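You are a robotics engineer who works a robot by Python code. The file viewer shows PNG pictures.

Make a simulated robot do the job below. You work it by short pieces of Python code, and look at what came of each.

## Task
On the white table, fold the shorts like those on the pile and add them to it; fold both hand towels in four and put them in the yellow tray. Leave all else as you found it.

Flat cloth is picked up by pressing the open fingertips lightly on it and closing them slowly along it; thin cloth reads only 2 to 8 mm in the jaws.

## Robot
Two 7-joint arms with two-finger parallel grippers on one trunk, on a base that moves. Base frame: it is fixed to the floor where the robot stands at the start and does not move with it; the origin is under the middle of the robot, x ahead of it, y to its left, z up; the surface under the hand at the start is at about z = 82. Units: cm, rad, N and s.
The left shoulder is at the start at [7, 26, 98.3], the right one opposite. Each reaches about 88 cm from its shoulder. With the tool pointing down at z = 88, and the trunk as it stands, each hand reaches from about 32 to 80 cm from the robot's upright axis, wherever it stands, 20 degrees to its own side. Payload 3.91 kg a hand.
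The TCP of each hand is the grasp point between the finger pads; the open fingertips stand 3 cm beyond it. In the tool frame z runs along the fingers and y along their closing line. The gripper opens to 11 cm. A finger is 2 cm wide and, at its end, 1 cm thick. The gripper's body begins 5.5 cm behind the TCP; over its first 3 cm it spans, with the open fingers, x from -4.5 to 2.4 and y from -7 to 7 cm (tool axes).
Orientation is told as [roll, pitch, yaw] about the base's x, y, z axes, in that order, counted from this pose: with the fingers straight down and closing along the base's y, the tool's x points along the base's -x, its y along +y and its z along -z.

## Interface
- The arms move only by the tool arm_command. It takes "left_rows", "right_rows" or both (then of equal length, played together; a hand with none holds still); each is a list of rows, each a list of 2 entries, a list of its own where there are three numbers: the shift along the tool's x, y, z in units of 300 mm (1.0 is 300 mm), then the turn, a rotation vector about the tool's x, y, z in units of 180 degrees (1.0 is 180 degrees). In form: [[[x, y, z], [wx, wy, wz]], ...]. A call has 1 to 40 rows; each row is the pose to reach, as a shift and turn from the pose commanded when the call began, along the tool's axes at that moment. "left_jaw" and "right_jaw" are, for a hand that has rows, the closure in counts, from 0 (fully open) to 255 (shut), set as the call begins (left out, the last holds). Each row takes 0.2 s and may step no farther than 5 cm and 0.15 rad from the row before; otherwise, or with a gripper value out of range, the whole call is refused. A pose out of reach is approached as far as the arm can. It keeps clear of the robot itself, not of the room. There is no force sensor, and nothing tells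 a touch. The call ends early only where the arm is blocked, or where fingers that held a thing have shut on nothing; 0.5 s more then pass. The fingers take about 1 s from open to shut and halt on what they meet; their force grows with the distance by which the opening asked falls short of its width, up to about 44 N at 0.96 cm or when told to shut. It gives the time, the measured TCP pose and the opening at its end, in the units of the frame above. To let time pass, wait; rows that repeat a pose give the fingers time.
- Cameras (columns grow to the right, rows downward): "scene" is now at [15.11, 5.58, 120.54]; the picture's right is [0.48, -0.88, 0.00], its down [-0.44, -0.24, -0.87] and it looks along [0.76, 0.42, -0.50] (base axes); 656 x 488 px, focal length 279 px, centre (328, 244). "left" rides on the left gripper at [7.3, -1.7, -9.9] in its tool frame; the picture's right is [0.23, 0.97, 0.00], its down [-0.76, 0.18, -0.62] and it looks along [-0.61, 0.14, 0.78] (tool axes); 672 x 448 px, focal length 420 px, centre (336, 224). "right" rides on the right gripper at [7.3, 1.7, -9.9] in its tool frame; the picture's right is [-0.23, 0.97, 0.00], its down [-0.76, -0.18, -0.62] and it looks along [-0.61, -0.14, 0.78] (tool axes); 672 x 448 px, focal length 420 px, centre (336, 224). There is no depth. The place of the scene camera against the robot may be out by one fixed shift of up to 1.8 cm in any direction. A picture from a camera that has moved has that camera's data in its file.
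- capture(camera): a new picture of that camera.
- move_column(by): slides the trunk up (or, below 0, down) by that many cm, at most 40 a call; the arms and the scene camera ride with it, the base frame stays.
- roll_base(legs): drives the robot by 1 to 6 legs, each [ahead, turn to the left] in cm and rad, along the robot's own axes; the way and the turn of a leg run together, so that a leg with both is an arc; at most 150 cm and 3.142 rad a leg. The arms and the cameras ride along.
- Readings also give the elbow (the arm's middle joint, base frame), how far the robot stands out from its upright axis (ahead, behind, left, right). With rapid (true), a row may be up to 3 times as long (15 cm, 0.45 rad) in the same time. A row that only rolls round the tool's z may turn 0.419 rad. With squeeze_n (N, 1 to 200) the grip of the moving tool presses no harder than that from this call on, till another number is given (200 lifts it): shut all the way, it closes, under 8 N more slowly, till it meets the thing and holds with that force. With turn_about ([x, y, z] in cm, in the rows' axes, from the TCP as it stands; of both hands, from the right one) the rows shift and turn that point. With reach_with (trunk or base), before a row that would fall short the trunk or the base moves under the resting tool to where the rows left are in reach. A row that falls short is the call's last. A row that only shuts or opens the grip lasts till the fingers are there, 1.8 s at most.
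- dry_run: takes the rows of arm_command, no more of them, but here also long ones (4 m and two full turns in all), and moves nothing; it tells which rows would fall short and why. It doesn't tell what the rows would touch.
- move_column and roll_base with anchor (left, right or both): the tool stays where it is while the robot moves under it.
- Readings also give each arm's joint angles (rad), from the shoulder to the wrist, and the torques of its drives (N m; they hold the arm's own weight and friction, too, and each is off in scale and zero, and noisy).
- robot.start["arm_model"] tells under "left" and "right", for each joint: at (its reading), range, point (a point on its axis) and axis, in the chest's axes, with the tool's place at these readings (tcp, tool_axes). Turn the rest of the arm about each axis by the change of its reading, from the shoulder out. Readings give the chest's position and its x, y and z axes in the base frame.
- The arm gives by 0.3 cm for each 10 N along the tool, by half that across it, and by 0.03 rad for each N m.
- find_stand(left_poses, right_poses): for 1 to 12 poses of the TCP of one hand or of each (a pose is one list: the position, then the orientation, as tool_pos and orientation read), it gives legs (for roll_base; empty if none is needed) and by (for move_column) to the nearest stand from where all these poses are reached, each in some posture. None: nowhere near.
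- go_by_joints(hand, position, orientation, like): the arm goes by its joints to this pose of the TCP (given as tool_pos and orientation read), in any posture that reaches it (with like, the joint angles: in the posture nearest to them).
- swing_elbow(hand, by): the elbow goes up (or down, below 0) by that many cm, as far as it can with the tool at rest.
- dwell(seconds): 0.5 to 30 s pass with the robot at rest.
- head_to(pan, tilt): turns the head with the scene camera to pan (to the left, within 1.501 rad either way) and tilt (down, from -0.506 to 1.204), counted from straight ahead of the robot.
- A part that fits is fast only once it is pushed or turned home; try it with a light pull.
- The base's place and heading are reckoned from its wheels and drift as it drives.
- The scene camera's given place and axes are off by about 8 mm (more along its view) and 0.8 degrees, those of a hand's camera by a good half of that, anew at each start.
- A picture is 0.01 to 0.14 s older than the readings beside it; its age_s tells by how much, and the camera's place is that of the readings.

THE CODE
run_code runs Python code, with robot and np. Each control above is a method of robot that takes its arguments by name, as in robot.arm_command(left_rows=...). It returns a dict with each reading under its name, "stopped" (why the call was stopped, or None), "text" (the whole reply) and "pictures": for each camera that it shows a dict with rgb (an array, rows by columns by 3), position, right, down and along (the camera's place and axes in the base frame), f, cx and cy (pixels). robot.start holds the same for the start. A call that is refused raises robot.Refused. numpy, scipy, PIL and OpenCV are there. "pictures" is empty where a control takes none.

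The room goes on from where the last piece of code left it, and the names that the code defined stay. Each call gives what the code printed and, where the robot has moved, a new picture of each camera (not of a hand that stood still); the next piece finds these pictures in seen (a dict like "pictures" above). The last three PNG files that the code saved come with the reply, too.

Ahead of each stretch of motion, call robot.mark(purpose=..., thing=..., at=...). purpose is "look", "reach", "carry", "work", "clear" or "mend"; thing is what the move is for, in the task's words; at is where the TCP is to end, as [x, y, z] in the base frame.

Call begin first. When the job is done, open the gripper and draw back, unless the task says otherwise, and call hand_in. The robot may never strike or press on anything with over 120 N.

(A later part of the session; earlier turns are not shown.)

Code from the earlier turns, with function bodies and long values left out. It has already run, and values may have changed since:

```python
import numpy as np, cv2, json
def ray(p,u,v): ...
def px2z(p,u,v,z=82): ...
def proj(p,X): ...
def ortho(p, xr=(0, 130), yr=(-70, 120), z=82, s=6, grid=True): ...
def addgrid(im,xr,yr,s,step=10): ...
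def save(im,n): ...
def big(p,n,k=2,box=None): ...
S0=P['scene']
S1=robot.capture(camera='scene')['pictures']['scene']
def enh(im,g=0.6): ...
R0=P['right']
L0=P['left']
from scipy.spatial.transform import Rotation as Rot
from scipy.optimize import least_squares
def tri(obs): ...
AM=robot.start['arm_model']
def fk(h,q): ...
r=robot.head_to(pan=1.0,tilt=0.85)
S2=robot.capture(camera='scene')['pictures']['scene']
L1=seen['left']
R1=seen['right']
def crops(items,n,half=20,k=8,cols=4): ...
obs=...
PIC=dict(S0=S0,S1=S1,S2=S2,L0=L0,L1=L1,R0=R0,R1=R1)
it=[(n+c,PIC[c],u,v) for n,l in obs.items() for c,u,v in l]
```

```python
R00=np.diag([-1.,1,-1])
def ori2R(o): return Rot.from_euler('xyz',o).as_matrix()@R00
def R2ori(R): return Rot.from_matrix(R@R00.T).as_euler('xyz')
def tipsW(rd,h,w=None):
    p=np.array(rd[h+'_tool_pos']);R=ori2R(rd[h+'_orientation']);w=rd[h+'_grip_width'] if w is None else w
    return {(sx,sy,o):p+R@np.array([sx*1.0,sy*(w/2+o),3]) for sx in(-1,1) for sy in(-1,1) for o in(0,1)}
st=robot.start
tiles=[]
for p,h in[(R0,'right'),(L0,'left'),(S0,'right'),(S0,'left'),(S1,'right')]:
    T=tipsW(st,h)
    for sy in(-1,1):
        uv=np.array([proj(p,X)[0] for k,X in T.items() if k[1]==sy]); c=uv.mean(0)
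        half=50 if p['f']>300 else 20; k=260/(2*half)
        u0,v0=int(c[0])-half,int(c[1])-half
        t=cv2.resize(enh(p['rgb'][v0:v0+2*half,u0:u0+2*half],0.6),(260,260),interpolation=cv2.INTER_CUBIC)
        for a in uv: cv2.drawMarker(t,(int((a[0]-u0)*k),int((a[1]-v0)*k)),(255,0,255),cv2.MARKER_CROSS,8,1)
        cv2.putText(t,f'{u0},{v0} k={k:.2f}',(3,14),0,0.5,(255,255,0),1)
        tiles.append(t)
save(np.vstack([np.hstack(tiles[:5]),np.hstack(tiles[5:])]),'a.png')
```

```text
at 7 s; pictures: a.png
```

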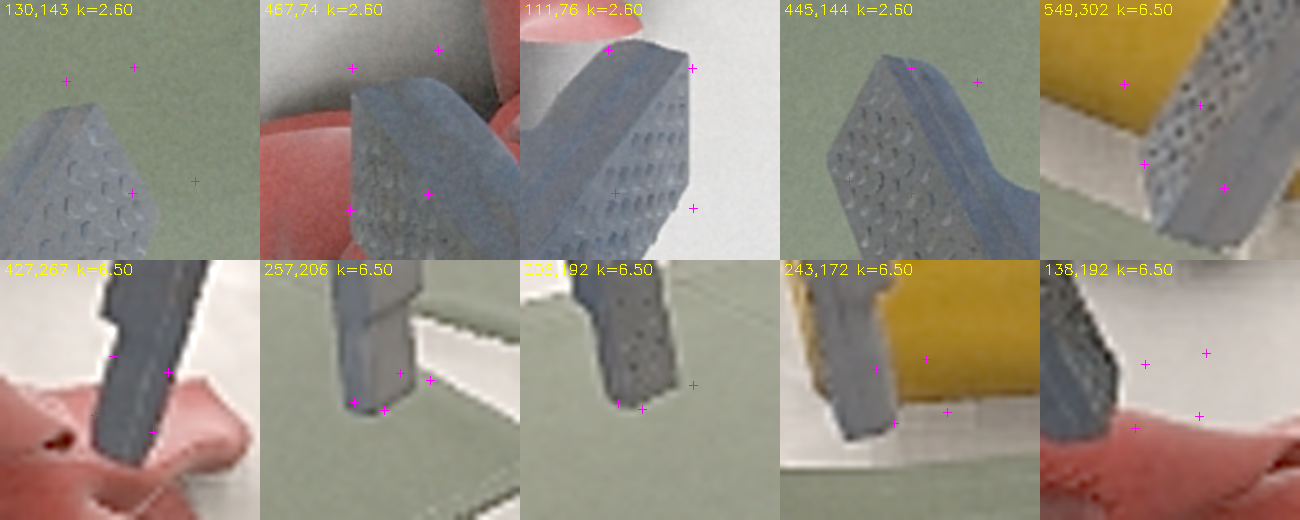

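```python
obs['hemNO']=[('S0',217,282),('S2',357,228),('L0',490,33)]
obs['crotch']=[('S2',416.5,169.5),('L1',424,235.5)]
obs['pileW']=[('S0',494,305.5),('S1',234,204),('S2',598.5,349),('R0',361.7,284.5),('R1',352.8,164.5)]
obs['red']=[('S1',202,203.3),('R0',435,298),('R1',405.3,181.5),('S2',574,313)]
obs['pileF']=[('S0',438,412),('S1',214.5,316.5),('S2',490.5,400.5)]
obs['pileW2']=[('S1',327,197.5),('R1',208,168.3)]
TR=tipsW(st,'right');TL=tipsW(st,'left')
fix=[('R0',TR[1,-1,0],166.9,182.6),('R0',TR[-1,-1,0],191.2,225.3),('R0',TR[1,1,0],502,110.2),('R0',TR[-1,1,0],502,164.8),
('L0',TL[1,-1,0],176,96.4),('L0',TL[-1,-1,0],176,147.2),('L0',TL[1,1,0],485,164.8),('L0',TL[-1,1,0],463.1,205.5),
('S0',TR[1,-1,0],566.7,337.1),('S0',TR[-1,-1,0],564.8,325.1),('S0',TR[1,1,0],448.5,298.4),('S0',TL[1,-1,0],270.1,228.8),('S0',TL[1,1,0],224.2,214.8),('S0',TL[-1,1,0],230.6,211.2),
('S1',TR[1,-1,0],253.2,199.8),('S1',TR[1,1,0],148.5,218.5),('S1',TR[-1,1,0],150,208.6)]
def corr(p,c,x,heading=0.):
    i={'S':0,'L':6,'R':12}[c[0].upper()]
    A=np.stack([p['right'],p['down'],p['along']],1)
    U,_,Vt=np.linalg.svd(A);A=U@Vt
    pos=np.array(p['position'])+A@x[i:i+3]
    if i==0: pos=pos+Rot.from_euler('z',heading).apply(x[18:21])
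    B=A@Rot.from_rotvec(x[i+3:i+6]).as_matrix()
    q=dict(p);q.update(position=pos,right=B[:,0],down=B[:,1],along=B[:,2]);return q
names=list(obs)
X0=np.array([tri([(PIC[c],u,v) for c,u,v in obs[n]])[0] for n in names])
sig=np.r_[[.6,.6,.9],[.012]*3,[.35,.35,.5],[.008]*3,[.35,.35,.5],[.008]*3,[.8]*3]
def res(z,verbose=False):
    x=z[:21];X=z[22:].reshape(-1,3);zt=z[21];C={c:corr(p,c,x) for c,p in PIC.items()}
    r=[x/sig]
    for n,Xi in zip(names,X):
        for c,u,v in obs[n]:
            e=proj(C[c],Xi)[0]-[u,v]; r.append(e/0.8)
            if verbose: print(n,c,e.round(1))
        if n.startswith('hem') or n in('crotch',): r.append([(Xi[2]-zt-0.4)/0.3])
        if n.startswith('tab'): r.append([(Xi[2]-zt)/0.05])
    for c,Xi,u,v in fix:
        e=proj(C[c],Xi)[0]-[u,v]; r.append(e/(1.2 if c[0]=='S' else 2.))
        if verbose: print('tip',c,e.round(1))
    return np.concatenate(r)
sol=least_squares(res,np.r_[np.zeros(21),82,X0.ravel()],loss='soft_l1')
res(sol.x,True);CAL=sol.x[:21];print(CAL.round(3),'zt',sol.x[21])
for n,Xi in zip(names,sol.x[22:].reshape(-1,3)):print(n,Xi.round(1))
```

```text
hemNO S0 [-0.2  0. ]
hemNO S2 [-0.1  0.2]
hemNO L0 [-0.1  0.1]
hemNI S0 [ 0.2 -0.5]
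hemNI S2 [ 0.2 -0.2]
hemNI L1 [ 0.1 -0.3]
hemFI S0 [-0.8  0.3]
hemFI S2 [-0.   0.6]
hemFI L1 [-0.2  0.4]
hemFO S0 [-0.4 -0.2]
hemFO S2 [-0.  -0.2]
hemFO S1 [0.4 0.2]
crotch S2 [ 0.4 -0.5]
crotch L1 [ 0.1 -0.2]
waistN S0 [ 0.  -0.4]
waistN S2 [-0.4  0.7]
waistN L1 [-0.   0.1]
pileW S0 [-0.2 -0.1]
pileW S1 [-0.1  0.8]
pileW S2 [ 0.5 -0.3]
pileW R0 [-0.1  0.1]
pileW R1 [-0.  -0.1]
red S1 [-0.  -0.2]
red R0 [-0.2 -0. ]
red R1 [0.3 0. ]
red S2 [-0.1  0.2]
tabNL S0 [-0.1 -0.1]
tabNL S2 [0.2 0.1]
pileF S0 [ 0.  -0.1]
pileF S1 [0.  0.3]
pileF S2 [ 0.2 -0. ]
pileW2 S1 [ 0. -0.]
pileW2 R1 [ 0. -0.]
tip R0 [-0.2 -1.3]
tip R0 [1.3 1. ]
tip R0 [ 0.1 -0.7]
tip R0 [-0.6  0.8]
tip L0 [-0.2 -0.5]
tip L0 [0.1 1.5]
tip L0 [ 0.7 -1.6]
tip L0 [-0.   0.7]
tip S0 [0.1 0.4]
tip S0 [-0.9 -0.7]
tip S0 [1.6 1.6]
tip S0 [-0.6 -0.2]
tip S0 [-1.4 -0.2]
tip S0 [ 0.2 -0.4]
tip S1 [-1.1 -0.2]
tip S1 [ 0.7 -0.1]
tip S1 [ 1.  -0.6]
[-0.139 -0.57   1.837 -0.009 -0.002 -0.014  0.246  0.268 -0.41  -0.003
 -0.002 -0.003  0.201 -0.425  0.651  0.004  0.003  0.004 -0.574 -0.852
  0.694] zt 81.86725892548745
hemNO [46.7 50.5 82.3]
hemNI [74.3 45.2 82.1]
hemFI [81.1 43.5 82.4]
hemFO [108.7  38.1  82.4]
crotch [81.6 62.9 82.2]
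waistN [67.6 94.9 83. ]
pileW [67.  -2.6 83.9]
red [72.5  4.  82.1]
tabNL [ 56.3 109.6  81.9]
pileF [41.5  2.8 83.1]
pileW2 [ 63.  -21.6  84.2]
at 7 s; pictures: none, as the robot has not moved
```

```python
ZT=81.9
C={c:corr(p,c,CAL) for c,p in PIC.items()}
a=px2z(C['S2'],291,132,ZT); b=px2z(C['S1'],512.5,326,ZT); print(a,b,np.linalg.norm(a-b))
TH=np.arctan2(*(a-b)[[1,0]])-np.pi/2; print('TH',TH,np.degrees(TH))
RT=Rot.from_euler('z',TH).as_matrix()
def W(u,v,z): return RT@np.array([u,v,z],float)
def T(X): return RT.T@np.asarray(X,float)
print(T(a),T(b))
def orthoT(p,ur=(25,115),vr=(-35,125),z=None,s=8,grid=True,step=10):
    z=ZT if z is None else z
    us=np.arange(ur[1],ur[0],-1/s); vs=np.arange(vr[1],vr[0],-1/s)
    V,U=np.meshgrid(vs,us); Wd=np.stack([U,V,np.full_like(U,z)],-1)@RT.T
    uv,a=proj(p,Wd); uv[a<=0]=-10; uv-=0.5
    im=cv2.remap(np.ascontiguousarray(p['rgb']),uv[...,0].astype(np.float32),uv[...,1].astype(np.float32),cv2.INTER_CUBIC)
    return addgrid(im,ur,vr,s,step) if grid else im
def pT(p,u,v,z=None): return T(px2z(p,u,v,ZT if z is None else z))
save(orthoT(C['S2'],z=82.3),'a.png');save(np.hstack([orthoT(C['S1'],vr=(-35,45),z=83.5),orthoT(C['R1'],vr=(-35,45),z=83.5)]),'b.png')
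for n,Xi in zip(names,sol.x[22:].reshape(-1,3)):print(n,T(Xi).round(1))
print('robot',T([0.14,-0.21,0]))
```

```text
[ 56.24421101 109.6234948   81.9       ] [ 26.74661404 -37.24871282  81.9       ] 149.80505197629336
TH -0.1982016999640117 -11.356120900256112
[ 33.55749157 118.55216845  81.9       ] [ 33.55749157 -31.25288353  81.9       ]
hemNO [35.9 58.7 82.3]
hemNI [64.  59.  82.1]
hemFI [70.9 58.6 82.4]
hemFO [99.1 58.8 82.4]
crotch [67.6 77.8 82.2]
waistN [ 47.6 106.4  83. ]
pileW [66.2 10.6 83.9]
red [70.3 18.2 82.1]
tabNL [ 33.6 118.5  81.9]
pileF [40.1 10.9 83.1]
pileW2 [66.  -8.8 84.2]
robot [ 0.17860949 -0.17832176  0.        ]
at 7 s; pictures: a.png, b.png
```

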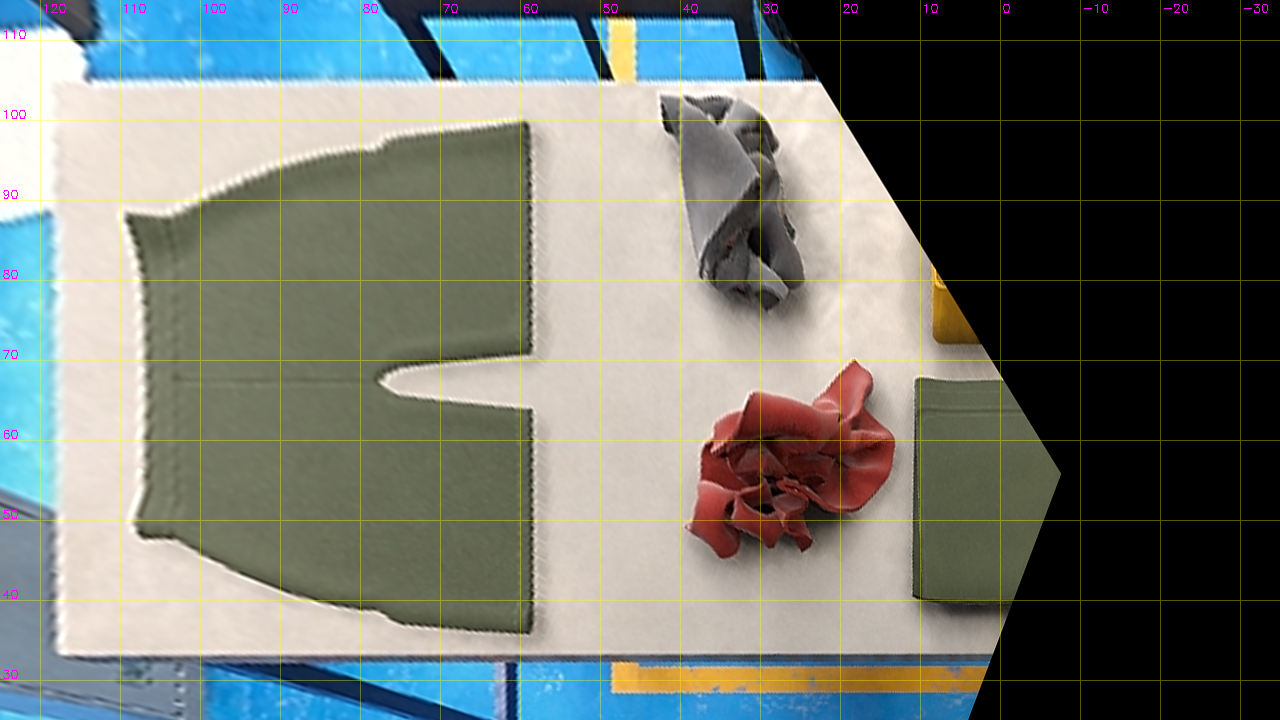

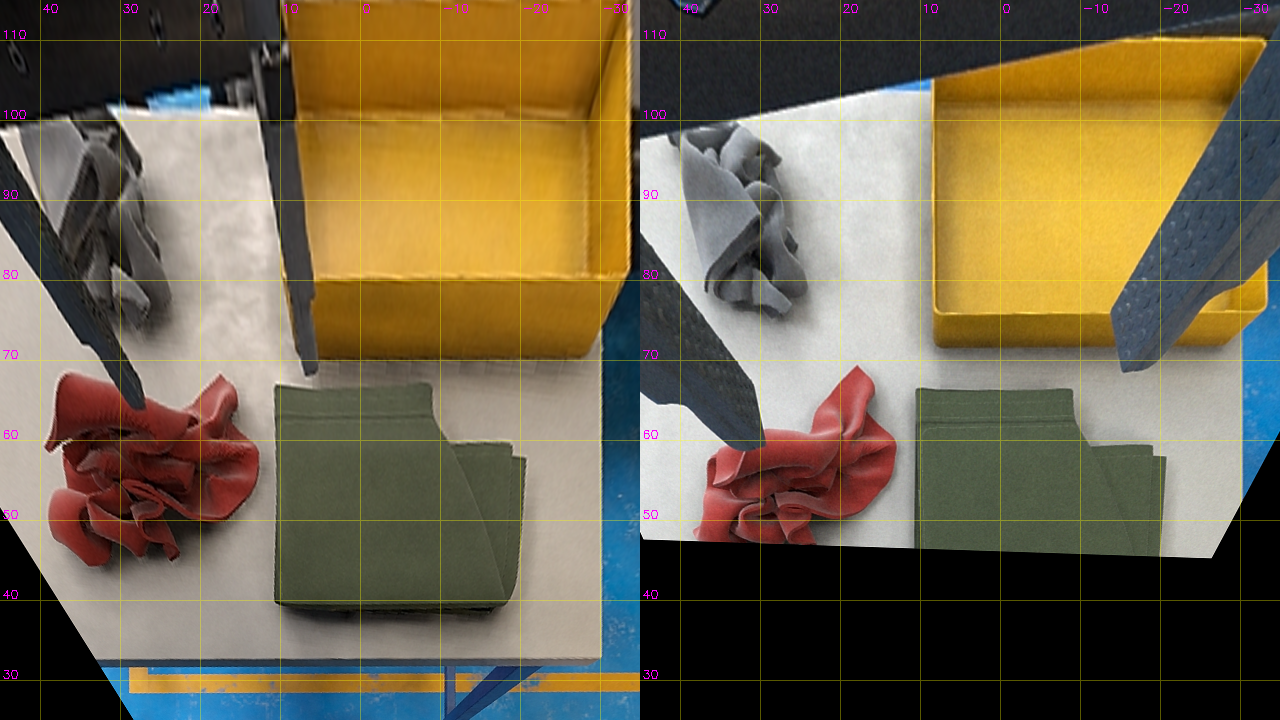

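```python
robot.mark(purpose='look',thing='room between my base and the table',at=[49,40.3,124])
r=robot.head_to(pan=0,tilt=1.15)
def cap(c):
    r=robot.capture(camera=c); p=r['pictures'][c]
    return corr(p,c,CAL,r['robot x, y, heading'][2]) if 'robot x, y, heading' in r else corr(p,c,CAL,HEAD)
HEAD=r['robot x, y, heading'][2]
S3=cap('scene'); print(S3['position'],S3['along']); print(robot.capture(camera='scene').keys())
big(S3,'s1.png')
```

```text
[ 12.85726841  -0.67019941 135.76175698] [ 0.40156656  0.00287996 -0.91582531]
dict_keys(['stopped', 'text', 'taken', 'pictures'])
at 8 s; pictures: scene, s1.png
```

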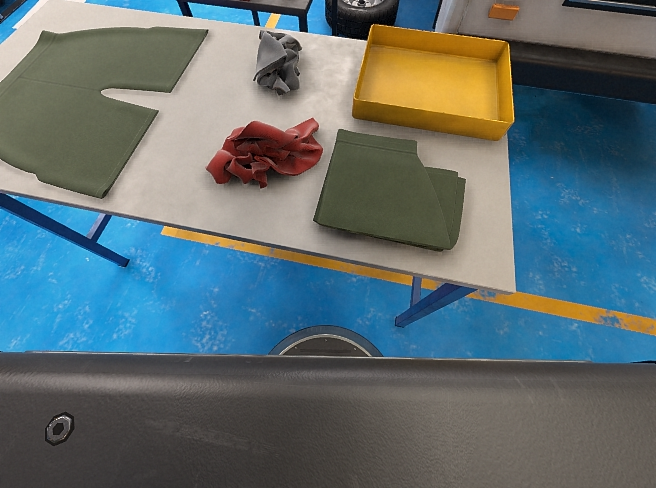

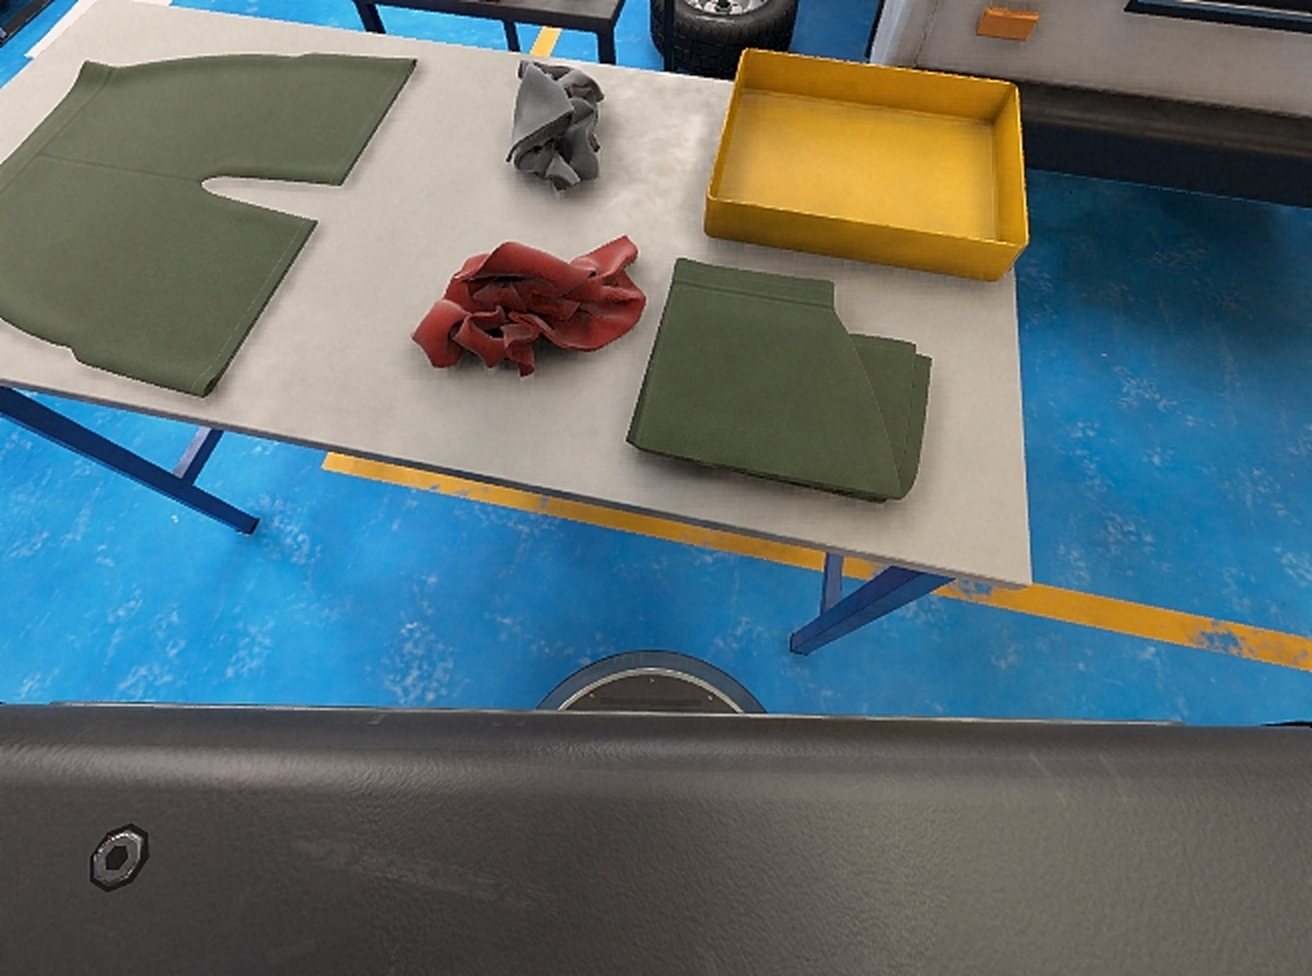

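```python
from scipy.interpolate import PchipInterpolator
from scipy.spatial.transform import Slerp
HS=('left','right'); cmd={}; last=None
def sync(r,hs=HS):
    global last,HEAD
    last=r; HEAD=r['robot x, y, heading'][2]
    for h in hs: cmd[h]=(np.array(r[h+'_tool_pos'],float),ori2R(r[h+'_orientation']))
sync(r)
def RO(yaw=0,fwd=0,side=0,az=None):
    "tool rotation in table axes: yaw about own axis, then fingers leaned toward +u by fwd, toward +v by side (deg)"
    A=Rot.from_rotvec(np.radians([side,-fwd,0])).as_matrix()@Rot.from_euler('z',yaw,degrees=True).as_matrix()
    return RT@A@R00
def tip(u,v,z,R,d=3.0):
    "pose whose fingertip centre is at table point u,v,z"
    return (W(u,v,z)-R[:,2]*d,R)
def mkrows(h,poses,base=None):
    p0,R0_=cmd[h] if base is None else base
    return [[list(map(float,R0_.T@(p-p0)/30)),list(map(float,Rot.from_matrix(R0_.T@R).as_rotvec()/np.pi))] for p,R in poses]
def plan(keys,step=4.0,astep=0.13,ease=True,nmin=1,start=None):
    hs=list(keys); K=len(keys[hs[0]]); start=start or cmd
    Pk={h:np.array([start[h][0]]+[k[0] for k in keys[h]]) for h in hs}
    Rk={h:Rot.from_matrix(np.array([start[h][1]]+[k[1] for k in keys[h]])) for h in hs}
    steps=np.broadcast_to(step,(K,))
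    seg=[max(max(np.linalg.norm(Pk[h][i+1]-Pk[h][i])/steps[i],(Rk[h][i].inv()*Rk[h][i+1]).magnitude()/astep,1e-2) for h in hs) for i in range(K)]
    t=np.r_[0,np.cumsum(seg)]
    fp={h:PchipInterpolator(t,Pk[h]) for h in hs}; fr={h:Slerp(t,Rk[h]) for h in hs}
    n=max(nmin,int(np.ceil(t[-1]))+(1 if ease and t[-1]>2 else 0))
    while True:
        w=np.ones(n)
        if ease and n>3: w[0]=w[-1]=0.5
        tt=np.clip(np.cumsum(w)/w.sum()*t[-1],0,t[-1])
        out={h:list(zip(fp[h](tt),fr[h](tt).as_matrix())) for h in hs}; ok=True
        for h in hs:
            pp=np.vstack([Pk[h][:1],fp[h](tt)]); rr=Rot.concatenate([Rk[h][0],fr[h](tt)])
            if np.linalg.norm(np.diff(pp,axis=0),axis=1).max()>4.9 or (rr[:-1].inv()*rr[1:]).magnitude().max()>0.147: ok=False
        if ok: return out
        n+=1
def cnt(w): return int(np.clip(round(255*(1-w/11.02)),0,255))
def show(r,hs=HS):
    s=f"t={r['time']} stop={r['stopped']} chest z={r['chest position'][2]}"
    for h in hs:
        R=ori2R(r[h+'_orientation']);p=np.array(r[h+'_tool_pos'])
        s+=f"\n {h}: tip {T(p+3*R[:,2]).round(2)} err {T(p-cmd[h][0]).round(2)} rerr {np.degrees(Rot.from_matrix(R@cmd[h][1].T).magnitude()):.1f} w={r[h+'_grip_width']} q={r[h+'_joint angles']} tq={r[h+'_joint torques']}"
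    print(s)
def run(out,jaw=None,quiet=False,**kw):
    global last
    hs=list(out); n=len(out[hs[0]]); nc=int(np.ceil(n/40)); m=int(np.ceil(n/nc))
    for i in range(0,n,m):
        a={h+'_rows':mkrows(h,out[h][i:i+m]) for h in hs}
        if jaw and i==0:
            for h,w in jaw.items(): a[h+'_jaw']=cnt(w)
        r=robot.arm_command(**a,**kw); last=r
        for h in hs: cmd[h]=out[h][min(i+m,n)-1]
        if r['stopped']:
            print(r['text']); show(r,hs); sync(r,hs); return r
    if not quiet: show(r,hs)
    return r
def move(keys,jaw=None,step=4.0,astep=0.13,ease=True,nmin=1,**kw): return run(plan(keys,step,astep,ease,nmin),jaw,**kw)
def dry(keys):
    r=robot.dry_run(**{h+'_rows':mkrows(h,k) for h,k in keys.items()}); print(r['text']); return r
def rel(pose,ur,vr,hd,dz=0):
    "a pose seen from a future stand, moved to the present stand"
    x,y,th=last['robot x, y, heading']; A=Rot.from_euler('z',th-(TH+np.radians(hd))).as_matrix()
    return (A@(pose[0]-W(ur,vr,0))+[x,y,-dz],A@pose[1])
stand=(14.5,82,10)
for dz in(0,-8):
  for tl in(15,22):
    print('---',dz,tl)
    dry({'left':[rel(tip(85.5,104.5,z,RO(0,tl)),*stand,dz) for z in(95,82)],'right':[rel(tip(96.5,62.5,z,RO(0,tl)),*stand,dz) for z in(95,82)]})
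```

```text
--- 0 15
left hand would fall short: row 1, 2 (row 1: joint 2, 5 at its end (1 is at the shoulder); short by 33.2 cm and 0.209 rad; another posture of the arm reaches the last pose; with reach_with the robot looks for a place from which the rows are in reach)
right hand would fall short: row 1, 2 (row 1: joint 3, 7 at its end (1 is at the shoulder); short by 36.4 cm and 0.209 rad; another posture of the arm reaches the last pose; with reach_with the robot looks for a place from which the rows are in reach)
--- 0 22
left hand would fall short: row 1, 2 (row 1: joint 2, 5 at its end (1 is at the shoulder); short by 29.8 cm and 0.262 rad; another posture of the arm reaches the last pose; with reach_with the robot looks for a place from which the rows are in reach)
right hand would fall short: row 1, 2 (row 1: joint 3, 7 at its end (1 is at the shoulder); short by 35.3 cm and 0.279 rad; another posture of the arm reaches the last pose; with reach_with the robot looks for a place from which the rows are in reach)
--- -8 15
left hand would fall short: row 1, 2 (row 1: joint 2, 5 at its end (1 is at the shoulder); short by 34.5 cm and 0.262 rad; another posture of the arm reaches the last pose; with reach_with the robot looks for a place from which the rows are in reach)
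right hand would fall short: row 1, 2 (row 1: joint 3, 7 at its end (1 is at the shoulder); short by 34.5 cm and 0.209 rad; another posture of the arm reaches the last pose; with reach_with the robot looks for a place from which the rows are in reach)
--- -8 22
left hand would fall short: row 1, 2 (row 1: joint 2, 5 at its end (1 is at the shoulder); short by 30.2 cm and 0.279 rad; another posture of the arm reaches the last pose; with reach_with the robot looks for a place from which the rows are in reach)
right hand would fall short: row 1, 2 (row 1: joint 3, 7 at its end (1 is at the shoulder); short by 33.8 cm and 0.279 rad; another posture of the arm reaches the last pose; with reach_with the robot looks for a place from which the rows are in reach)
at 8 s; pictures: scene
```

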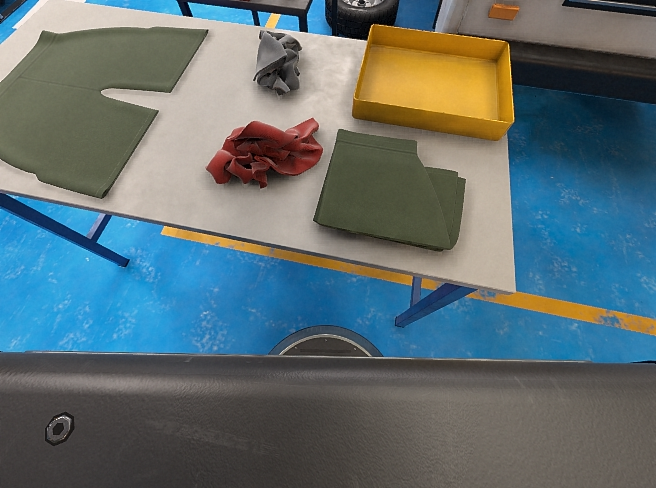

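```python
LIM={h:np.array(AM[h]['range']) for h in HS}
def fkJ(h,q):
    m=AM[h]; R=np.eye(3); t=np.zeros(3); pts=[];ax=[]
    for i in range(7):
        a=AX[h][i];p=PT[h][i]
        pts.append(R@p+t);ax.append(R@a)
        th=q[i]-m['at'][i];K=KX[h][i];Ri=np.eye(3)+np.sin(th)*K+(1-np.cos(th))*K@K
        t=R@(p-Ri@p)+t; R=R@Ri
    x=R@np.array(m['tcp'])+t; ax=np.array(ax);pts=np.array(pts)
    return x,R@TA[h],np.vstack([np.cross(ax,x-pts).T,ax.T*20]),pts
AX={h:[np.array(a)/np.linalg.norm(a) for a in AM[h]['axis']] for h in HS};PT={h:np.array(AM[h]['point']) for h in HS}
KX={h:[np.array([[0,-a[2],a[1]],[a[2],0,-a[0]],[-a[1],a[0],0]]) for a in AX[h]] for h in HS}
TA={h:Rot.from_matrix(np.array(AM[h]['tool_axes']).T).as_matrix() for h in HS}
def ik(h,p,R,q0,it=60,center=0.05):
    q=np.array(q0,float);lo,hi=LIM[h].T;mid=(lo+hi)/2;half=(hi-lo)/2
    for k in range(it):
        x,Rq,J,_=fkJ(h,q); e=np.r_[p-x,20*Rot.from_matrix(R@Rq.T).as_rotvec()]
        Jp=J.T@np.linalg.inv(J@J.T+0.5*np.eye(6)); dq=Jp@e
        if k<it-10: dq+=(np.eye(7)-Jp@J)@(-center*6*((q-mid)/half)**5)
        dq*=min(1,0.4/np.abs(dq).max()); q=np.clip(q+dq,lo,hi)
    x,Rq,J,pts=fkJ(h,q); e=np.r_[p-x,20*Rot.from_matrix(R@Rq.T).as_rotvec()]
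    return q,np.linalg.norm(e),np.minimum(q-lo,hi-q).min(),pts[3]
def chestpose(pose,ur,vr,hd,zc):
    A=Rot.from_euler('z',-(TH+np.radians(hd))).as_matrix(); return A@(pose[0]-W(ur,vr,zc)),A@pose[1]
rng=np.random.default_rng(0)
def sols(h,p,R,n=25):
    out=[]
    for i in range(n):
        q,e,m,el=ik(h,p,R,rng.uniform(*LIM[h].T),it=80)
        if e<0.1 and not any(np.abs(q-o[0]).max()<0.5 for o in out): out.append((q,m,el))
    return out
for h,pose in(('left',tip(85.5,104.5,82,RO(0,20))),('right',tip(96.5,62.5,82,RO(0,20))),('left',tip(55,100,82,RO(0,0))),('right',tip(55,62,82,RO(0,0)))):
    print(h)
    for q,m,el in sols(h,*chestpose(pose,*stand,118)): print('  ',q.round(2),round(m,2),el.round(0))
```

```text
left
   [ 0.89 -0.25 -0.2   0.94  0.61 -1.49 -0.47] 0.15 [ 37.  16. -21.]
   [ 1.36  0.04 -1.3   0.64 -1.19 -0.44  1.82] 0.27 [44. 25. -7.]
   [ 1.04 -0.04 -0.31  0.77 -1.02 -1.31  1.11] 0.36 [ 41.  23. -17.]
right
   [ 1.43  0.23 -1.48  0.3  -1.11 -0.17  1.76] 0.26 [ 44. -32.  -5.]
   [ 1.44 -0.04  1.56  0.33  1.1  -0.08 -1.66] 0.3 [ 45. -27.  -5.]
   [ 1.04 -0.03  0.14  0.7   0.75 -1.32 -0.66] 0.37 [ 41. -25. -16.]
left
right
   [ 1.67  0.71 -2.03  2.37 -1.23 -0.22 -2.94] 0.07 [ 37. -49.   2.]
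at 8 s; pictures: none, as the robot has not moved
```

```python
Z={}
for h in HS:
    x,R,J,pts=fkJ(h,np.zeros(7)); Z[h]=np.round(J[3:].T/20); print(h,Z[h].tolist())
def rv(a,t): return Rot.from_rotvec(np.outer(np.atleast_1d(t),a)).as_matrix()
def wrap(a): return (a+np.pi)%(2*np.pi)-np.pi
def aik(h,p,R,n=72):
    ax=Z[h];S=np.array([7,26 if h=='left' else -26,0.]);w=p-R[:,2]*19.0-S;d=np.linalg.norm(w)
    e=np.array([3.1,0,-37.8]);f=np.array([-3.1,0,-31.0])
    qs=np.linspace(0.2,2.6,300);ds=np.linalg.norm(e+rv(ax[3],qs)@f,axis=1)
    if d>ds.max() or d<ds.min(): return np.zeros((0,7)),np.zeros(0),np.zeros((0,3))
    q4=np.interp(-d,-ds,qs);R4=rv(ax[3],q4)[0];w0=e+R4@f
    c=np.cross(w0,w);A=Rot.from_rotvec(c/np.linalg.norm(c)*np.arctan2(np.linalg.norm(c),w0@w)).as_matrix()
    Rs=rv(w/d,np.linspace(0,2*np.pi,n,endpoint=False))@A
    E=Rot.from_matrix(Rs).as_euler('YXZ');Rw=np.transpose(Rs@R4,(0,2,1))@R@R00.T
    F=Rot.from_matrix(Rw).as_euler('ZYZ')
    sg=np.array([ax[0][1],ax[1][0],ax[2][2],1,ax[4][2],ax[5][1],ax[6][2]]);out=[]
    for Ea in(E,np.c_[E[:,0]+np.pi,np.pi-E[:,1],E[:,2]+np.pi]):
        for Fa in(F,np.c_[F[:,0]+np.pi,-F[:,1],F[:,2]+np.pi]):
            out.append(wrap(np.c_[Ea,np.full(n,q4),Fa]*sg))
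    Q=np.vstack(out);lo,hi=LIM[h].T;m=np.minimum(Q-lo,hi-Q).min(1);el=np.tile(Rs@e+S,(4,1))
    return Q,m,el
import warnings;warnings.filterwarnings('ignore')
def fam(h,p,R):
    Q,m,el=aik(h,p,R);n=72
    for b in range(4):
        if len(Q)==0: print('  out of reach');break
        mm=m[b*n:(b+1)*n]
        for i in range(n):
            if mm[i]>0 and mm[i]>=mm[i-1] and mm[i]>mm[(i+1)%n]: print('  ',b,Q[b*n+i].round(2),round(mm[i],2),el[b*n+i].round(0), np.linalg.norm(fkJ(h,Q[b*n+i])[0]-p).round(1))
for zc in(118,135):
  for h,pose in(('left',tip(55,100,82,RO(0,0))),('right',tip(55,62,82,RO(0,0))),('right',tip(55,62,82,RO(90,0))),('right',tip(55,62,82,RO(-90,0))),('right',tip(70,62,82,RO(0,0))),('right',tip(55,62,82,RO(0,25)))):
    print(zc,h,T(pose[0]).round(0),np.degrees(R2ori(RT.T@pose[1])).round(0)); fam(h,*chestpose(pose,14.5,82,0,zc))
```

```text
left [[0.0, -1.0, -0.0], [1.0, 0.0, 0.0], [-0.0, -0.0, 1.0], [0.0, -1.0, -0.0], [1.0, 0.0, 0.0], [0.0, -1.0, -0.0], [-0.0, -0.0, 1.0]]
right [[0.0, -1.0, -0.0], [-1.0, 0.0, -0.0], [0.0, 0.0, -1.0], [-0.0, -1.0, -0.0], [-1.0, 0.0, -0.0], [0.0, -1.0, -0.0], [-0.0, 0.0, -1.0]]
118 left [ 55. 100.  85.] [0. 0. 0.]
   0 [ 1.66  0.6  -2.17  2.2   0.   -1.09  1.65] 0.31 [40. 45.  1.] 20.2
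   1 [ 1.66  0.6  -2.17  2.2   0.    1.09 -1.49] 0.31 [40. 45.  1.] 26.9
118 right [55. 62. 85.] [0. 0. 0.]
   0 [ 0.96  0.76 -1.31  2.21  0.   -1.69  1.37] 0.3 [ 32. -50. -16.] 20.0
   1 [ 0.96  0.76 -1.31  2.21  0.    1.69 -1.77] 0.3 [ 32. -50. -16.] 32.0
118 right [55. 62. 85.] [ 0.  0. 90.]
   0 [ 0.96  0.76 -1.31  2.21  0.   -1.69 -0.2 ] 0.3 [ 32. -50. -16.] 20.0
   1 [ 1.91  0.44 -2.54  2.21  0.    0.74 -2.98] 0.02 [ 41. -41.   9.] 20.3
   1 [ 0.78  0.71 -1.09  2.21  0.    1.84  2.86] 0.14 [ 30. -48. -21.] 31.7
118 right [55. 62. 85.] [  0.   0. -90.]
   0 [ 1.91  0.44 -2.54  2.21  0.   -0.74 -2.98] 0.02 [ 41. -41.   9.] 15.7
   0 [ 0.78  0.71 -1.09  2.21  0.   -1.84  2.86] 0.14 [ 30. -48. -21.] 18.4
   1 [ 0.96  0.76 -1.31  2.21  0.    1.69 -0.2 ] 0.3 [ 32. -50. -16.] 32.0
118 right [70. 62. 85.] [0. 0. 0.]
   0 [ 1.48  0.6  -1.85  1.68  0.   -1.25  1.11] 0.72 [ 40. -45.  -4.] 24.0
   1 [ 1.48  0.6  -1.85  1.68  0.    1.25 -2.03] 0.72 [ 40. -45.  -4.] 27.0
118 right [54. 62. 85.] [  0. -25.   0.]
   0 [-0.06 -0.33 -0.04  2.46  0.   -1.93 -0.24] 0.06 [  8. -14. -36.] 5.8
   0 [ 0.29  0.56 -0.74  2.46  0.   -1.94  0.97] 0.06 [ 19. -44. -31.] 5.6
   1 [-0.06 -0.33 -0.04  2.46  0.    1.93  2.9 ] 0.06 [  8. -14. -36.] 35.1
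   1 [ 0.29  0.56 -0.74  2.46  0.    1.94 -2.17] 0.06 [ 19. -44. -31.] 35.0
135 left [ 55. 100.  85.] [0. 0. 0.]
   0 [ 1.05  0.61 -1.89  1.86  0.   -1.16  1.46] 0.65 [ 35.  45. -17.] 15.8
   0 [-0.01 -0.25 -0.01  1.86  0.   -1.85 -0.07] 0.16 [ 10.  17. -37.] 4.7
   1 [ 1.05  0.61 -1.89  1.86  0.    1.16 -1.68] 0.65 [ 35.  45. -17.] 31.1
   1 [ 0.   -0.37  0.11  1.86  0.    1.8   2.93] 0.03 [ 10.  13. -35.] 36.3
135 right [55. 62. 85.] [0. 0. 0.]
   0 [-0.   -0.22  0.02  1.88  0.   -1.86 -0.09] 0.15 [ 10. -18. -37.] 4.1
   0 [ 0.82  0.69 -1.57  1.88  0.   -1.31  1.28] 0.64 [ 30. -48. -21.] 15.4
   1 [ 0.01 -0.34  0.15  1.88  0.    1.82  2.9 ] 0.06 [ 10. -14. -36.] 36.3
   1 [ 0.82  0.69 -1.57  1.88  0.    1.31 -1.86] 0.64 [ 30. -48. -21.] 33.4
135 right [55. 62. 85.] [ 0.  0. 90.]
   0 [-0.   -0.22  0.02  1.88  0.   -1.86 -1.66] 0.15 [ 10. -18. -37.] 4.1
   0 [ 0.82  0.69 -1.57  1.88  0.   -1.31 -0.29] 0.64 [ 30. -48. -21.] 15.4
   1 [-0.   -0.22  0.02  1.88  0.    1.86  1.48] 0.15 [ 10. -18. -37.] 36.2
   1 [ 1.43  0.44 -2.45  1.88  0.    0.76 -2.97] 0.04 [ 41. -40.  -7.] 22.7
   1 [ 0.44  0.6  -1.04  1.88  0.    1.58  2.58] 0.42 [ 22. -45. -29.] 35.8
135 right [55. 62. 85.] [  0.   0. -90.]
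   0 [-0.   -0.22  0.02  1.88  0.   -1.86  1.48] 0.15 [ 10. -18. -37.] 4.1
   0 [ 1.43  0.44 -2.45  1.88  0.   -0.76 -2.97] 0.04 [ 41. -40.  -7.] 12.7
   0 [ 0.44  0.6  -1.04  1.88  0.   -1.58  2.58] 0.42 [ 22. -45. -29.] 12.7
   1 [-0.   -0.22  0.02  1.88  0.    1.86 -1.66] 0.15 [ 10. -18. -37.] 36.2
   1 [ 0.82  0.69 -1.57  1.88  0.    1.31 -0.29] 0.64 [ 30. -48. -21.] 33.4
135 right [70. 62. 85.] [0. 0. 0.]
   0 [ 0.4  -0.1  -0.04  1.34  0.   -1.75  0.06] 0.26 [ 25. -22. -33.] 1.4
   0 [ 1.04  0.49 -1.65  1.34  0.   -1.17  0.95] 0.84 [ 37. -41. -18.] 19.2
   1 [ 0.44 -0.34  0.33  1.34  0.    1.67  2.92] 0.06 [ 25. -14. -31.] 36.9
   1 [ 1.1   0.49 -1.74  1.34  0.    1.11 -2.17] 0.82 [ 38. -41. -16.] 27.9
135 right [54. 62. 85.] [  0. -25.   0.]
   0 [-0.21  0.12 -0.29  2.05  0.   -1.4   0.32] 0.46 [  2. -30. -37.] 1.6
   1 [-0.26 -0.35  0.1   2.05  0.    1.31  2.89] 0.05 [  1. -13. -35.] 36.5
   1 [-0.1   0.37 -0.54  2.05  0.    1.41 -2.5 ] 0.46 [  6. -38. -36.] 37.5
at 8 s; pictures: none, as the robot has not moved
```

```python
_e=np.array([3.1,0,-37.8]);_f=np.array([-3.1,0,-23.2]);_qs=np.linspace(0.215,2.75,400)
_R4=rv(np.array([0,-1.,0]),_qs);_s=-(np.einsum('nji,j->ni',_R4,_e)+_f);_ds=np.linalg.norm(_s,axis=1)
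def aik(h,p,R,n7=61,n6=81):
    ax=Z[h];S=np.array([7,26 if h=='left' else -26,0.]);W6=p-R[:,2]*19.0
    q7=np.linspace(-3,3,n7);q6=np.linspace(-2.007,2.007,n6)
    R6=(R@R00.T)@rv(ax[6],-q7);R5=R6[:,None]@rv(ax[5],-q6)[None]
    s=np.einsum('abji,j->abi',R5,S-W6)-[0,0,7.8];d=np.linalg.norm(s,axis=2)
    g=s[...,0]-np.interp(-d,-_ds,_s[:,0]);g[(d>_ds.max())|(d<_ds.min())]=np.nan
    a,b=np.nonzero(g[:,:-1]*g[:,1:]<0);t=g[a,b]/(g[a,b]-g[a,b+1]);A7=q7[a];A6=q6[b]+t*(q6[1]-q6[0])
    a,b=np.nonzero(g[:-1]*g[1:]<0);t=g[a,b]/(g[a,b]-g[a+1,b]);A7=np.r_[A7,q7[a]+t*(q7[1]-q7[0])];A6=np.r_[A6,q6[b]]
    if len(A7)==0: return np.zeros((0,7)),np.zeros(0),np.zeros((0,3))
    R5=(R@R00.T)@rv(ax[6],-A7)@rv(ax[5],-A6);s=np.einsum('aji,j->ai',R5,S-W6)-[0,0,7.8];d=np.linalg.norm(s,axis=1)
    q4=np.interp(-d,-_ds,_qs);sz=np.interp(-d,-_ds,_s[:,2]);sg=np.sign(sz)
    q5=np.arctan2(s[:,1]*sg,s[:,2]*sg)*ax[4][0]
    Rs=R5@rv(ax[4],-q5)@rv(ax[3],-q4);E=Rot.from_matrix(Rs).as_euler('YXZ');sgn=np.array([ax[0][1],ax[1][0],ax[2][2]])
    Q=np.vstack([np.c_[wrap(Ea*sgn),q4,q5,A6,A7] for Ea in(E,np.c_[E[:,0]+np.pi,np.pi-E[:,1],E[:,2]+np.pi])])
    lo,hi=LIM[h].T;m=np.minimum(Q-lo,hi-Q).min(1);el=np.tile(Rs@_e+S,(2,1));k=m>0
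    return Q[k],m[k],el[k]
def fam(h,p,R,rad=1.0):
    Q,m,el=aik(h,p,R);got=[]
    if len(Q)==0: print('   none')
    for i in np.argsort(-m):
        if all(np.abs(Q[i]-Q[j]).max()>rad for j in got):
            got.append(i);print('  ',Q[i].round(2),round(m[i],2),el[i].round(0), np.linalg.norm(fkJ(h,Q[i])[0]-p).round(1))
for zc in(118,135):
  for h,pose in(('left',tip(55,100,82,RO(0,0))),('right',tip(55,62,82,RO(0,0))),('right',tip(55,62,82,RO(90,0))),('right',tip(55,62,82,RO(-90,0))),('right',tip(70,62,82,RO(0,0))),('right',tip(85,62,82,RO(0,0))),('right',tip(55,62,82,RO(0,25)))):
    print(zc,h,T(pose[0]).round(0),np.degrees(R2ori(RT.T@pose[1])).round(0)); fam(h,*chestpose(pose,14.5,82,0,zc))
```

```text
118 left [ 55. 100.  85.] [0. 0. 0.]
   [ 1.79  0.38 -2.18  2.19 -1.02 -0.12 -3.  ] 0.0 [43. 38.  6.] 0.1
118 right [55. 62. 85.] [0. 0. 0.]
   none
118 right [55. 62. 85.] [ 0.  0. 90.]
   [ 1.63  0.5  -1.93  2.2  -1.27 -0.15  1.66] 0.2 [ 41. -42.   1.] 0.4
118 right [55. 62. 85.] [  0.   0. -90.]
   [ 1.61  0.52 -1.91  2.2  -1.29 -0.15 -1.49] 0.17 [ 41. -42.   0.] 0.1
118 right [70. 62. 85.] [0. 0. 0.]
   [ 1.68  0.39 -2.02  1.57 -1.16  0.1   2.75] 0.25 [ 43. -38.   3.] 0.1
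118 right [85. 62. 85.] [0. 0. 0.]
   [ 1.17  0.    0.05  0.43 -1.02 -1.62  1.  ] 0.39 [ 43. -26. -12.] 0.1
   [ 1.11 -0.15 -0.2   0.55  0.92 -1.71 -0.7 ] 0.26 [ 42. -20. -14.] 0.0
   [ 1.54 -0.09  2.54  0.36  1.05  0.86 -2.1 ] 0.03 [ 45. -24.  -4.] 0.1
   [ 1.54 -0.09 -2.54  0.38 -1.04  0.85  2.3 ] 0.03 [ 44. -21.  -4.] 0.0
118 right [54. 62. 85.] [  0. -25.   0.]
   [ 0.69  0.68 -1.47  2.47  0.93 -1.97  0.6 ] 0.04 [ 27. -47. -24.] 0.1
   [ 1.79  0.17 -2.41  2.48 -1.13 -0.81 -2.5 ] 0.03 [ 44. -30.   6.] 0.1
   [-0.03 -0.28  0.09  2.46 -0.51 -2.01  0.25] 0.0 [  9. -16. -36.] 0.2
135 left [ 55. 100.  85.] [0. 0. 0.]
   [ 1.08  0.47 -1.71  1.77 -1.29 -0.5   2.83] 0.17 [ 38.  40. -17.] 0.1
   [ 0.03  0.02 -0.27  1.86  0.08 -1.89  0.2 ] 0.12 [ 11.  26. -38.] 0.0
   [ 0.07 -0.31  0.29  1.81 -0.97 -1.96  0.66] 0.05 [ 13.  15. -36.] 0.1
   [ 0.29  0.29 -0.94  1.78  1.23 -2.01 -0.29] 0.0 [ 19.  35. -35.] 0.0
135 right [55. 62. 85.] [0. 0. 0.]
   [ 1.1   0.52 -1.75  1.79 -1.25 -0.49  2.8 ] 0.2 [ 37. -42. -16.] 0.1
   [ 0.01 -0.02 -0.15  1.87 -0.05 -1.89  0.2 ] 0.12 [ 11. -25. -38.] 0.1
   [ 0.18  0.26 -0.71  1.83  0.97 -1.96 -0.23] 0.05 [ 16. -34. -36.] 0.0
   [ 0.14 -0.39  0.52  1.8  -1.23 -2.01  0.69] 0.0 [ 15. -13. -35.] 0.1
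135 right [55. 62. 85.] [ 0.  0. 90.]
   [ 1.28  0.46 -2.05  1.82 -1.03 -0.4   1.31] 0.44 [ 40. -40. -12.] 0.0
   [ 0.02  0.   -0.18  1.88  0.01 -1.89 -1.4 ] 0.12 [ 11. -26. -38.] 0.1
   [ 0.13 -0.37  0.48  1.8  -1.18 -2.   -0.9 ] 0.01 [ 14. -14. -35.] 0.1
   [ 0.27  0.31 -0.88  1.8   1.21 -2.   -1.9 ] 0.0 [ 19. -35. -35.] 0.1
135 right [55. 62. 85.] [  0.   0. -90.]
   [ 1.28  0.46 -2.05  1.82 -1.03 -0.4  -1.83] 0.44 [ 40. -40. -12.] 0.0
   [ 0.02  0.03 -0.23  1.87  0.11 -1.89  1.7 ] 0.12 [ 11. -26. -38.] 0.1
   [ 0.08 -0.31  0.35  1.83 -0.97 -1.96  2.16] 0.05 [ 13. -16. -36.] 0.1
   [ 0.27  0.32 -0.89  1.8   1.22 -2.01  1.24] 0.0 [ 19. -36. -35.] 0.1
135 right [70. 62. 85.] [0. 0. 0.]
   [ 1.32  0.3  -2.02  1.21 -1.   -0.05  2.52] 0.47 [ 42. -35. -11.] 0.0
   [ 0.4  -0.05 -0.12  1.34  0.03 -1.75  0.1 ] 0.26 [ 25. -24. -33.] 0.1
   [ 0.49 -0.09  0.19  1.2  -1.03 -1.77  0.9 ] 0.24 [ 28. -23. -32.] 0.1
   [ 0.51 -0.03 -0.42  1.18  1.09 -1.77 -0.7 ] 0.24 [ 28. -24. -32.] 0.1
   [ 1.51 -0.39  2.55  1.3   0.58  0.17 -2.6 ] 0.01 [ 42. -13.  -5.] 0.1
135 right [85. 62. 85.] [0. 0. 0.]
   none
135 right [54. 62. 85.] [  0. -25.   0.]
   [ 0.01  0.4  -0.45  2.02 -0.93 -1.4   1.5 ] 0.49 [ 10. -39. -35.] 0.1
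   [-0.08  0.26 -0.68  2.02  0.92 -1.4  -0.2 ] 0.49 [  6. -34. -37.] 0.1
   [ 0.83  0.62 -1.61  2.01 -1.12 -1.15  2.69] 0.31 [ 31. -45. -22.] 0.1
   [-0.14 -0.26 -0.19  2.    1.24 -1.23 -1.2 ] 0.14 [  5. -16. -36.] 0.0
at 8 s; pictures: none, as the robot has not moved
```

```python
def famA(h,p,R):
    Q,m,el=aik(h,p,R,41,61)
    if len(Q)==0: return None
    k=(Q[:,5]<-0.3)&(np.abs(Q[:,2])<1.3)
    if not k.any(): return None
    i=np.nonzero(k)[0][np.argmax(m[k]-0.05*np.abs(Q[k,4]))]; return Q[i],m[i],el[i]
for tl in(0,15,30):
  print('tilt',tl,' ahead:',list(range(20,95,5)))
  for zc in(112,120,126,132,138,143):
    row=[]
    for d in range(20,95,5):
        s=famA('right',*chestpose(tip(d,-20,82,RO(0,tl)),0,0,0,zc)); row.append('  . ' if s is None else f'{s[1]:.2f}')
    print('  ',zc,' '.join(row))
```

```text
tilt 0  ahead: [20, 25, 30, 35, 40, 45, 50, 55, 60, 65, 70, 75, 80, 85, 90]
   112   .    .    .    .    .    .    .    .    .    .  0.18 0.32   .    .    . 
   120   .    .    .    .    .    .    .    .    .  0.04 0.40   .    .    .    . 
   126   .    .    .    .    .    .    .    .  0.08 0.27 0.40   .    .    .    . 
   132 0.12   .  0.02 0.01 0.02 0.05 0.09 0.16 0.25 0.45   .    .    .    .    . 
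   138 0.30 0.27 0.23 0.21 0.21 0.23 0.28 0.34 0.46 0.41   .    .    .    .    . 
   143 0.47 0.43 0.39 0.37 0.37 0.38 0.45 0.49 0.48   .    .    .    .    .    . 
tilt 15  ahead: [20, 25, 30, 35, 40, 45, 50, 55, 60, 65, 70, 75, 80, 85, 90]
   112   .    .    .    .    .    .    .    .    .    .  0.11 0.39 0.37   .    . 
   120   .    .    .    .    .    .    .  0.01 0.09 0.18 0.30 0.47   .    .    . 
   126   .    .  0.04   .  0.08 0.09 0.13 0.18 0.25 0.34 0.47 0.46   .    .    . 
   132 0.08 0.13   .  0.30 0.29 0.30 0.32 0.36 0.38 0.50 0.55 0.30   .    .    . 
   138 0.18 0.32 0.39 0.47 0.49 0.47 0.50 0.53 0.57 0.60 0.46   .    .    .    . 
   143 0.46 0.49 0.55 0.64 0.70 0.69 0.67 0.65 0.66 0.56   .    .    .    .    . 
tilt 30  ahead: [20, 25, 30, 35, 40, 45, 50, 55, 60, 65, 70, 75, 80, 85, 90]
   112   .    .    .    .    .    .    .  0.01 0.09 0.19 0.29 0.43 0.52 0.39   . 
   120   .    .    .    .  0.06   .  0.22 0.26 0.32 0.40 0.48 0.56 0.58   .    . 
   126   .    .  0.01 0.09   .  0.31 0.42 0.45 0.46 0.55 0.62 0.65 0.49   .    . 
   132 0.12 0.14   .  0.27 0.36 0.47 0.59 0.69 0.71 0.73 0.73 0.63   .    .    . 
   138 0.33 0.35 0.39 0.47 0.54 0.64 0.77 0.91 0.88 0.80 0.69 0.43   .    .    . 
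   143 0.52 0.55 0.59 0.64 0.71 0.81 0.94 0.89 0.83 0.73 0.57   .    .    .    .
at 8 s; pictures: none, as the robot has not moved
```

```python
robot.mark(purpose='reach',thing='shorts',at=list(map(float,W(62,70,124))))
r=robot.roll_base(legs=[[0,float(np.radians(78.7))],[65.2,0],[24.0,float(np.radians(-80))]])
print(r['text']);sync(r)
x,y,th=r['robot x, y, heading'];print(T([x,y,0]),np.degrees(th-TH))
S4=cap('scene');save(orthoT(S4,vr=(5,135),s=9),'a.png')
```

```text
time: 19.1
left_tool_pos: [77.06, 116.3, 124.09]
left_orientation: [0.004, -0.004, -0.024]
left_grip_width: 11.02
left_joint angles: [-0.476, 2.562, 0.621, 1.578, -1.428, 0.833, 2.197]
left_joint torques: [14.6, 8.74, 4.19, -5.45, 0.09, -0.07, 0.14]
left_elbow: [52.5, 121.9, 148.2]
right_tool_pos: [72.64, 75.98, 124.02]
right_orientation: [-0.002, 0.0, -0.03]
right_grip_width: 11.02
right_joint angles: [2.719, -0.124, -2.354, 1.62, -0.471, 1.089, -2.793]
right_joint torques: [13.34, 7.65, 1.28, -4.77, -0.02, -0.07, -0.11]
right_elbow: [50.7, 57.6, 153.5]
trunk travel left (down, up): [-71.4, 22.6]
robot x, y, heading: [27.21, 77.5, -0.031]
stands out: [54.0, 28.0, 54.0, 32.0]
chest position: [26.97, 77.47, 120.35]
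chest axes: [[0.9996, -0.0286, 0.0003], [0.0286, 0.9996, -0.0008], [-0.0003, 0.0008, 1.0]]
head pan, tilt: [0.002, 1.148]
[11.41703155 81.34055256  0.        ] 9.57995173535056
at 19 s; pictures: scene, right, left, a.png
```

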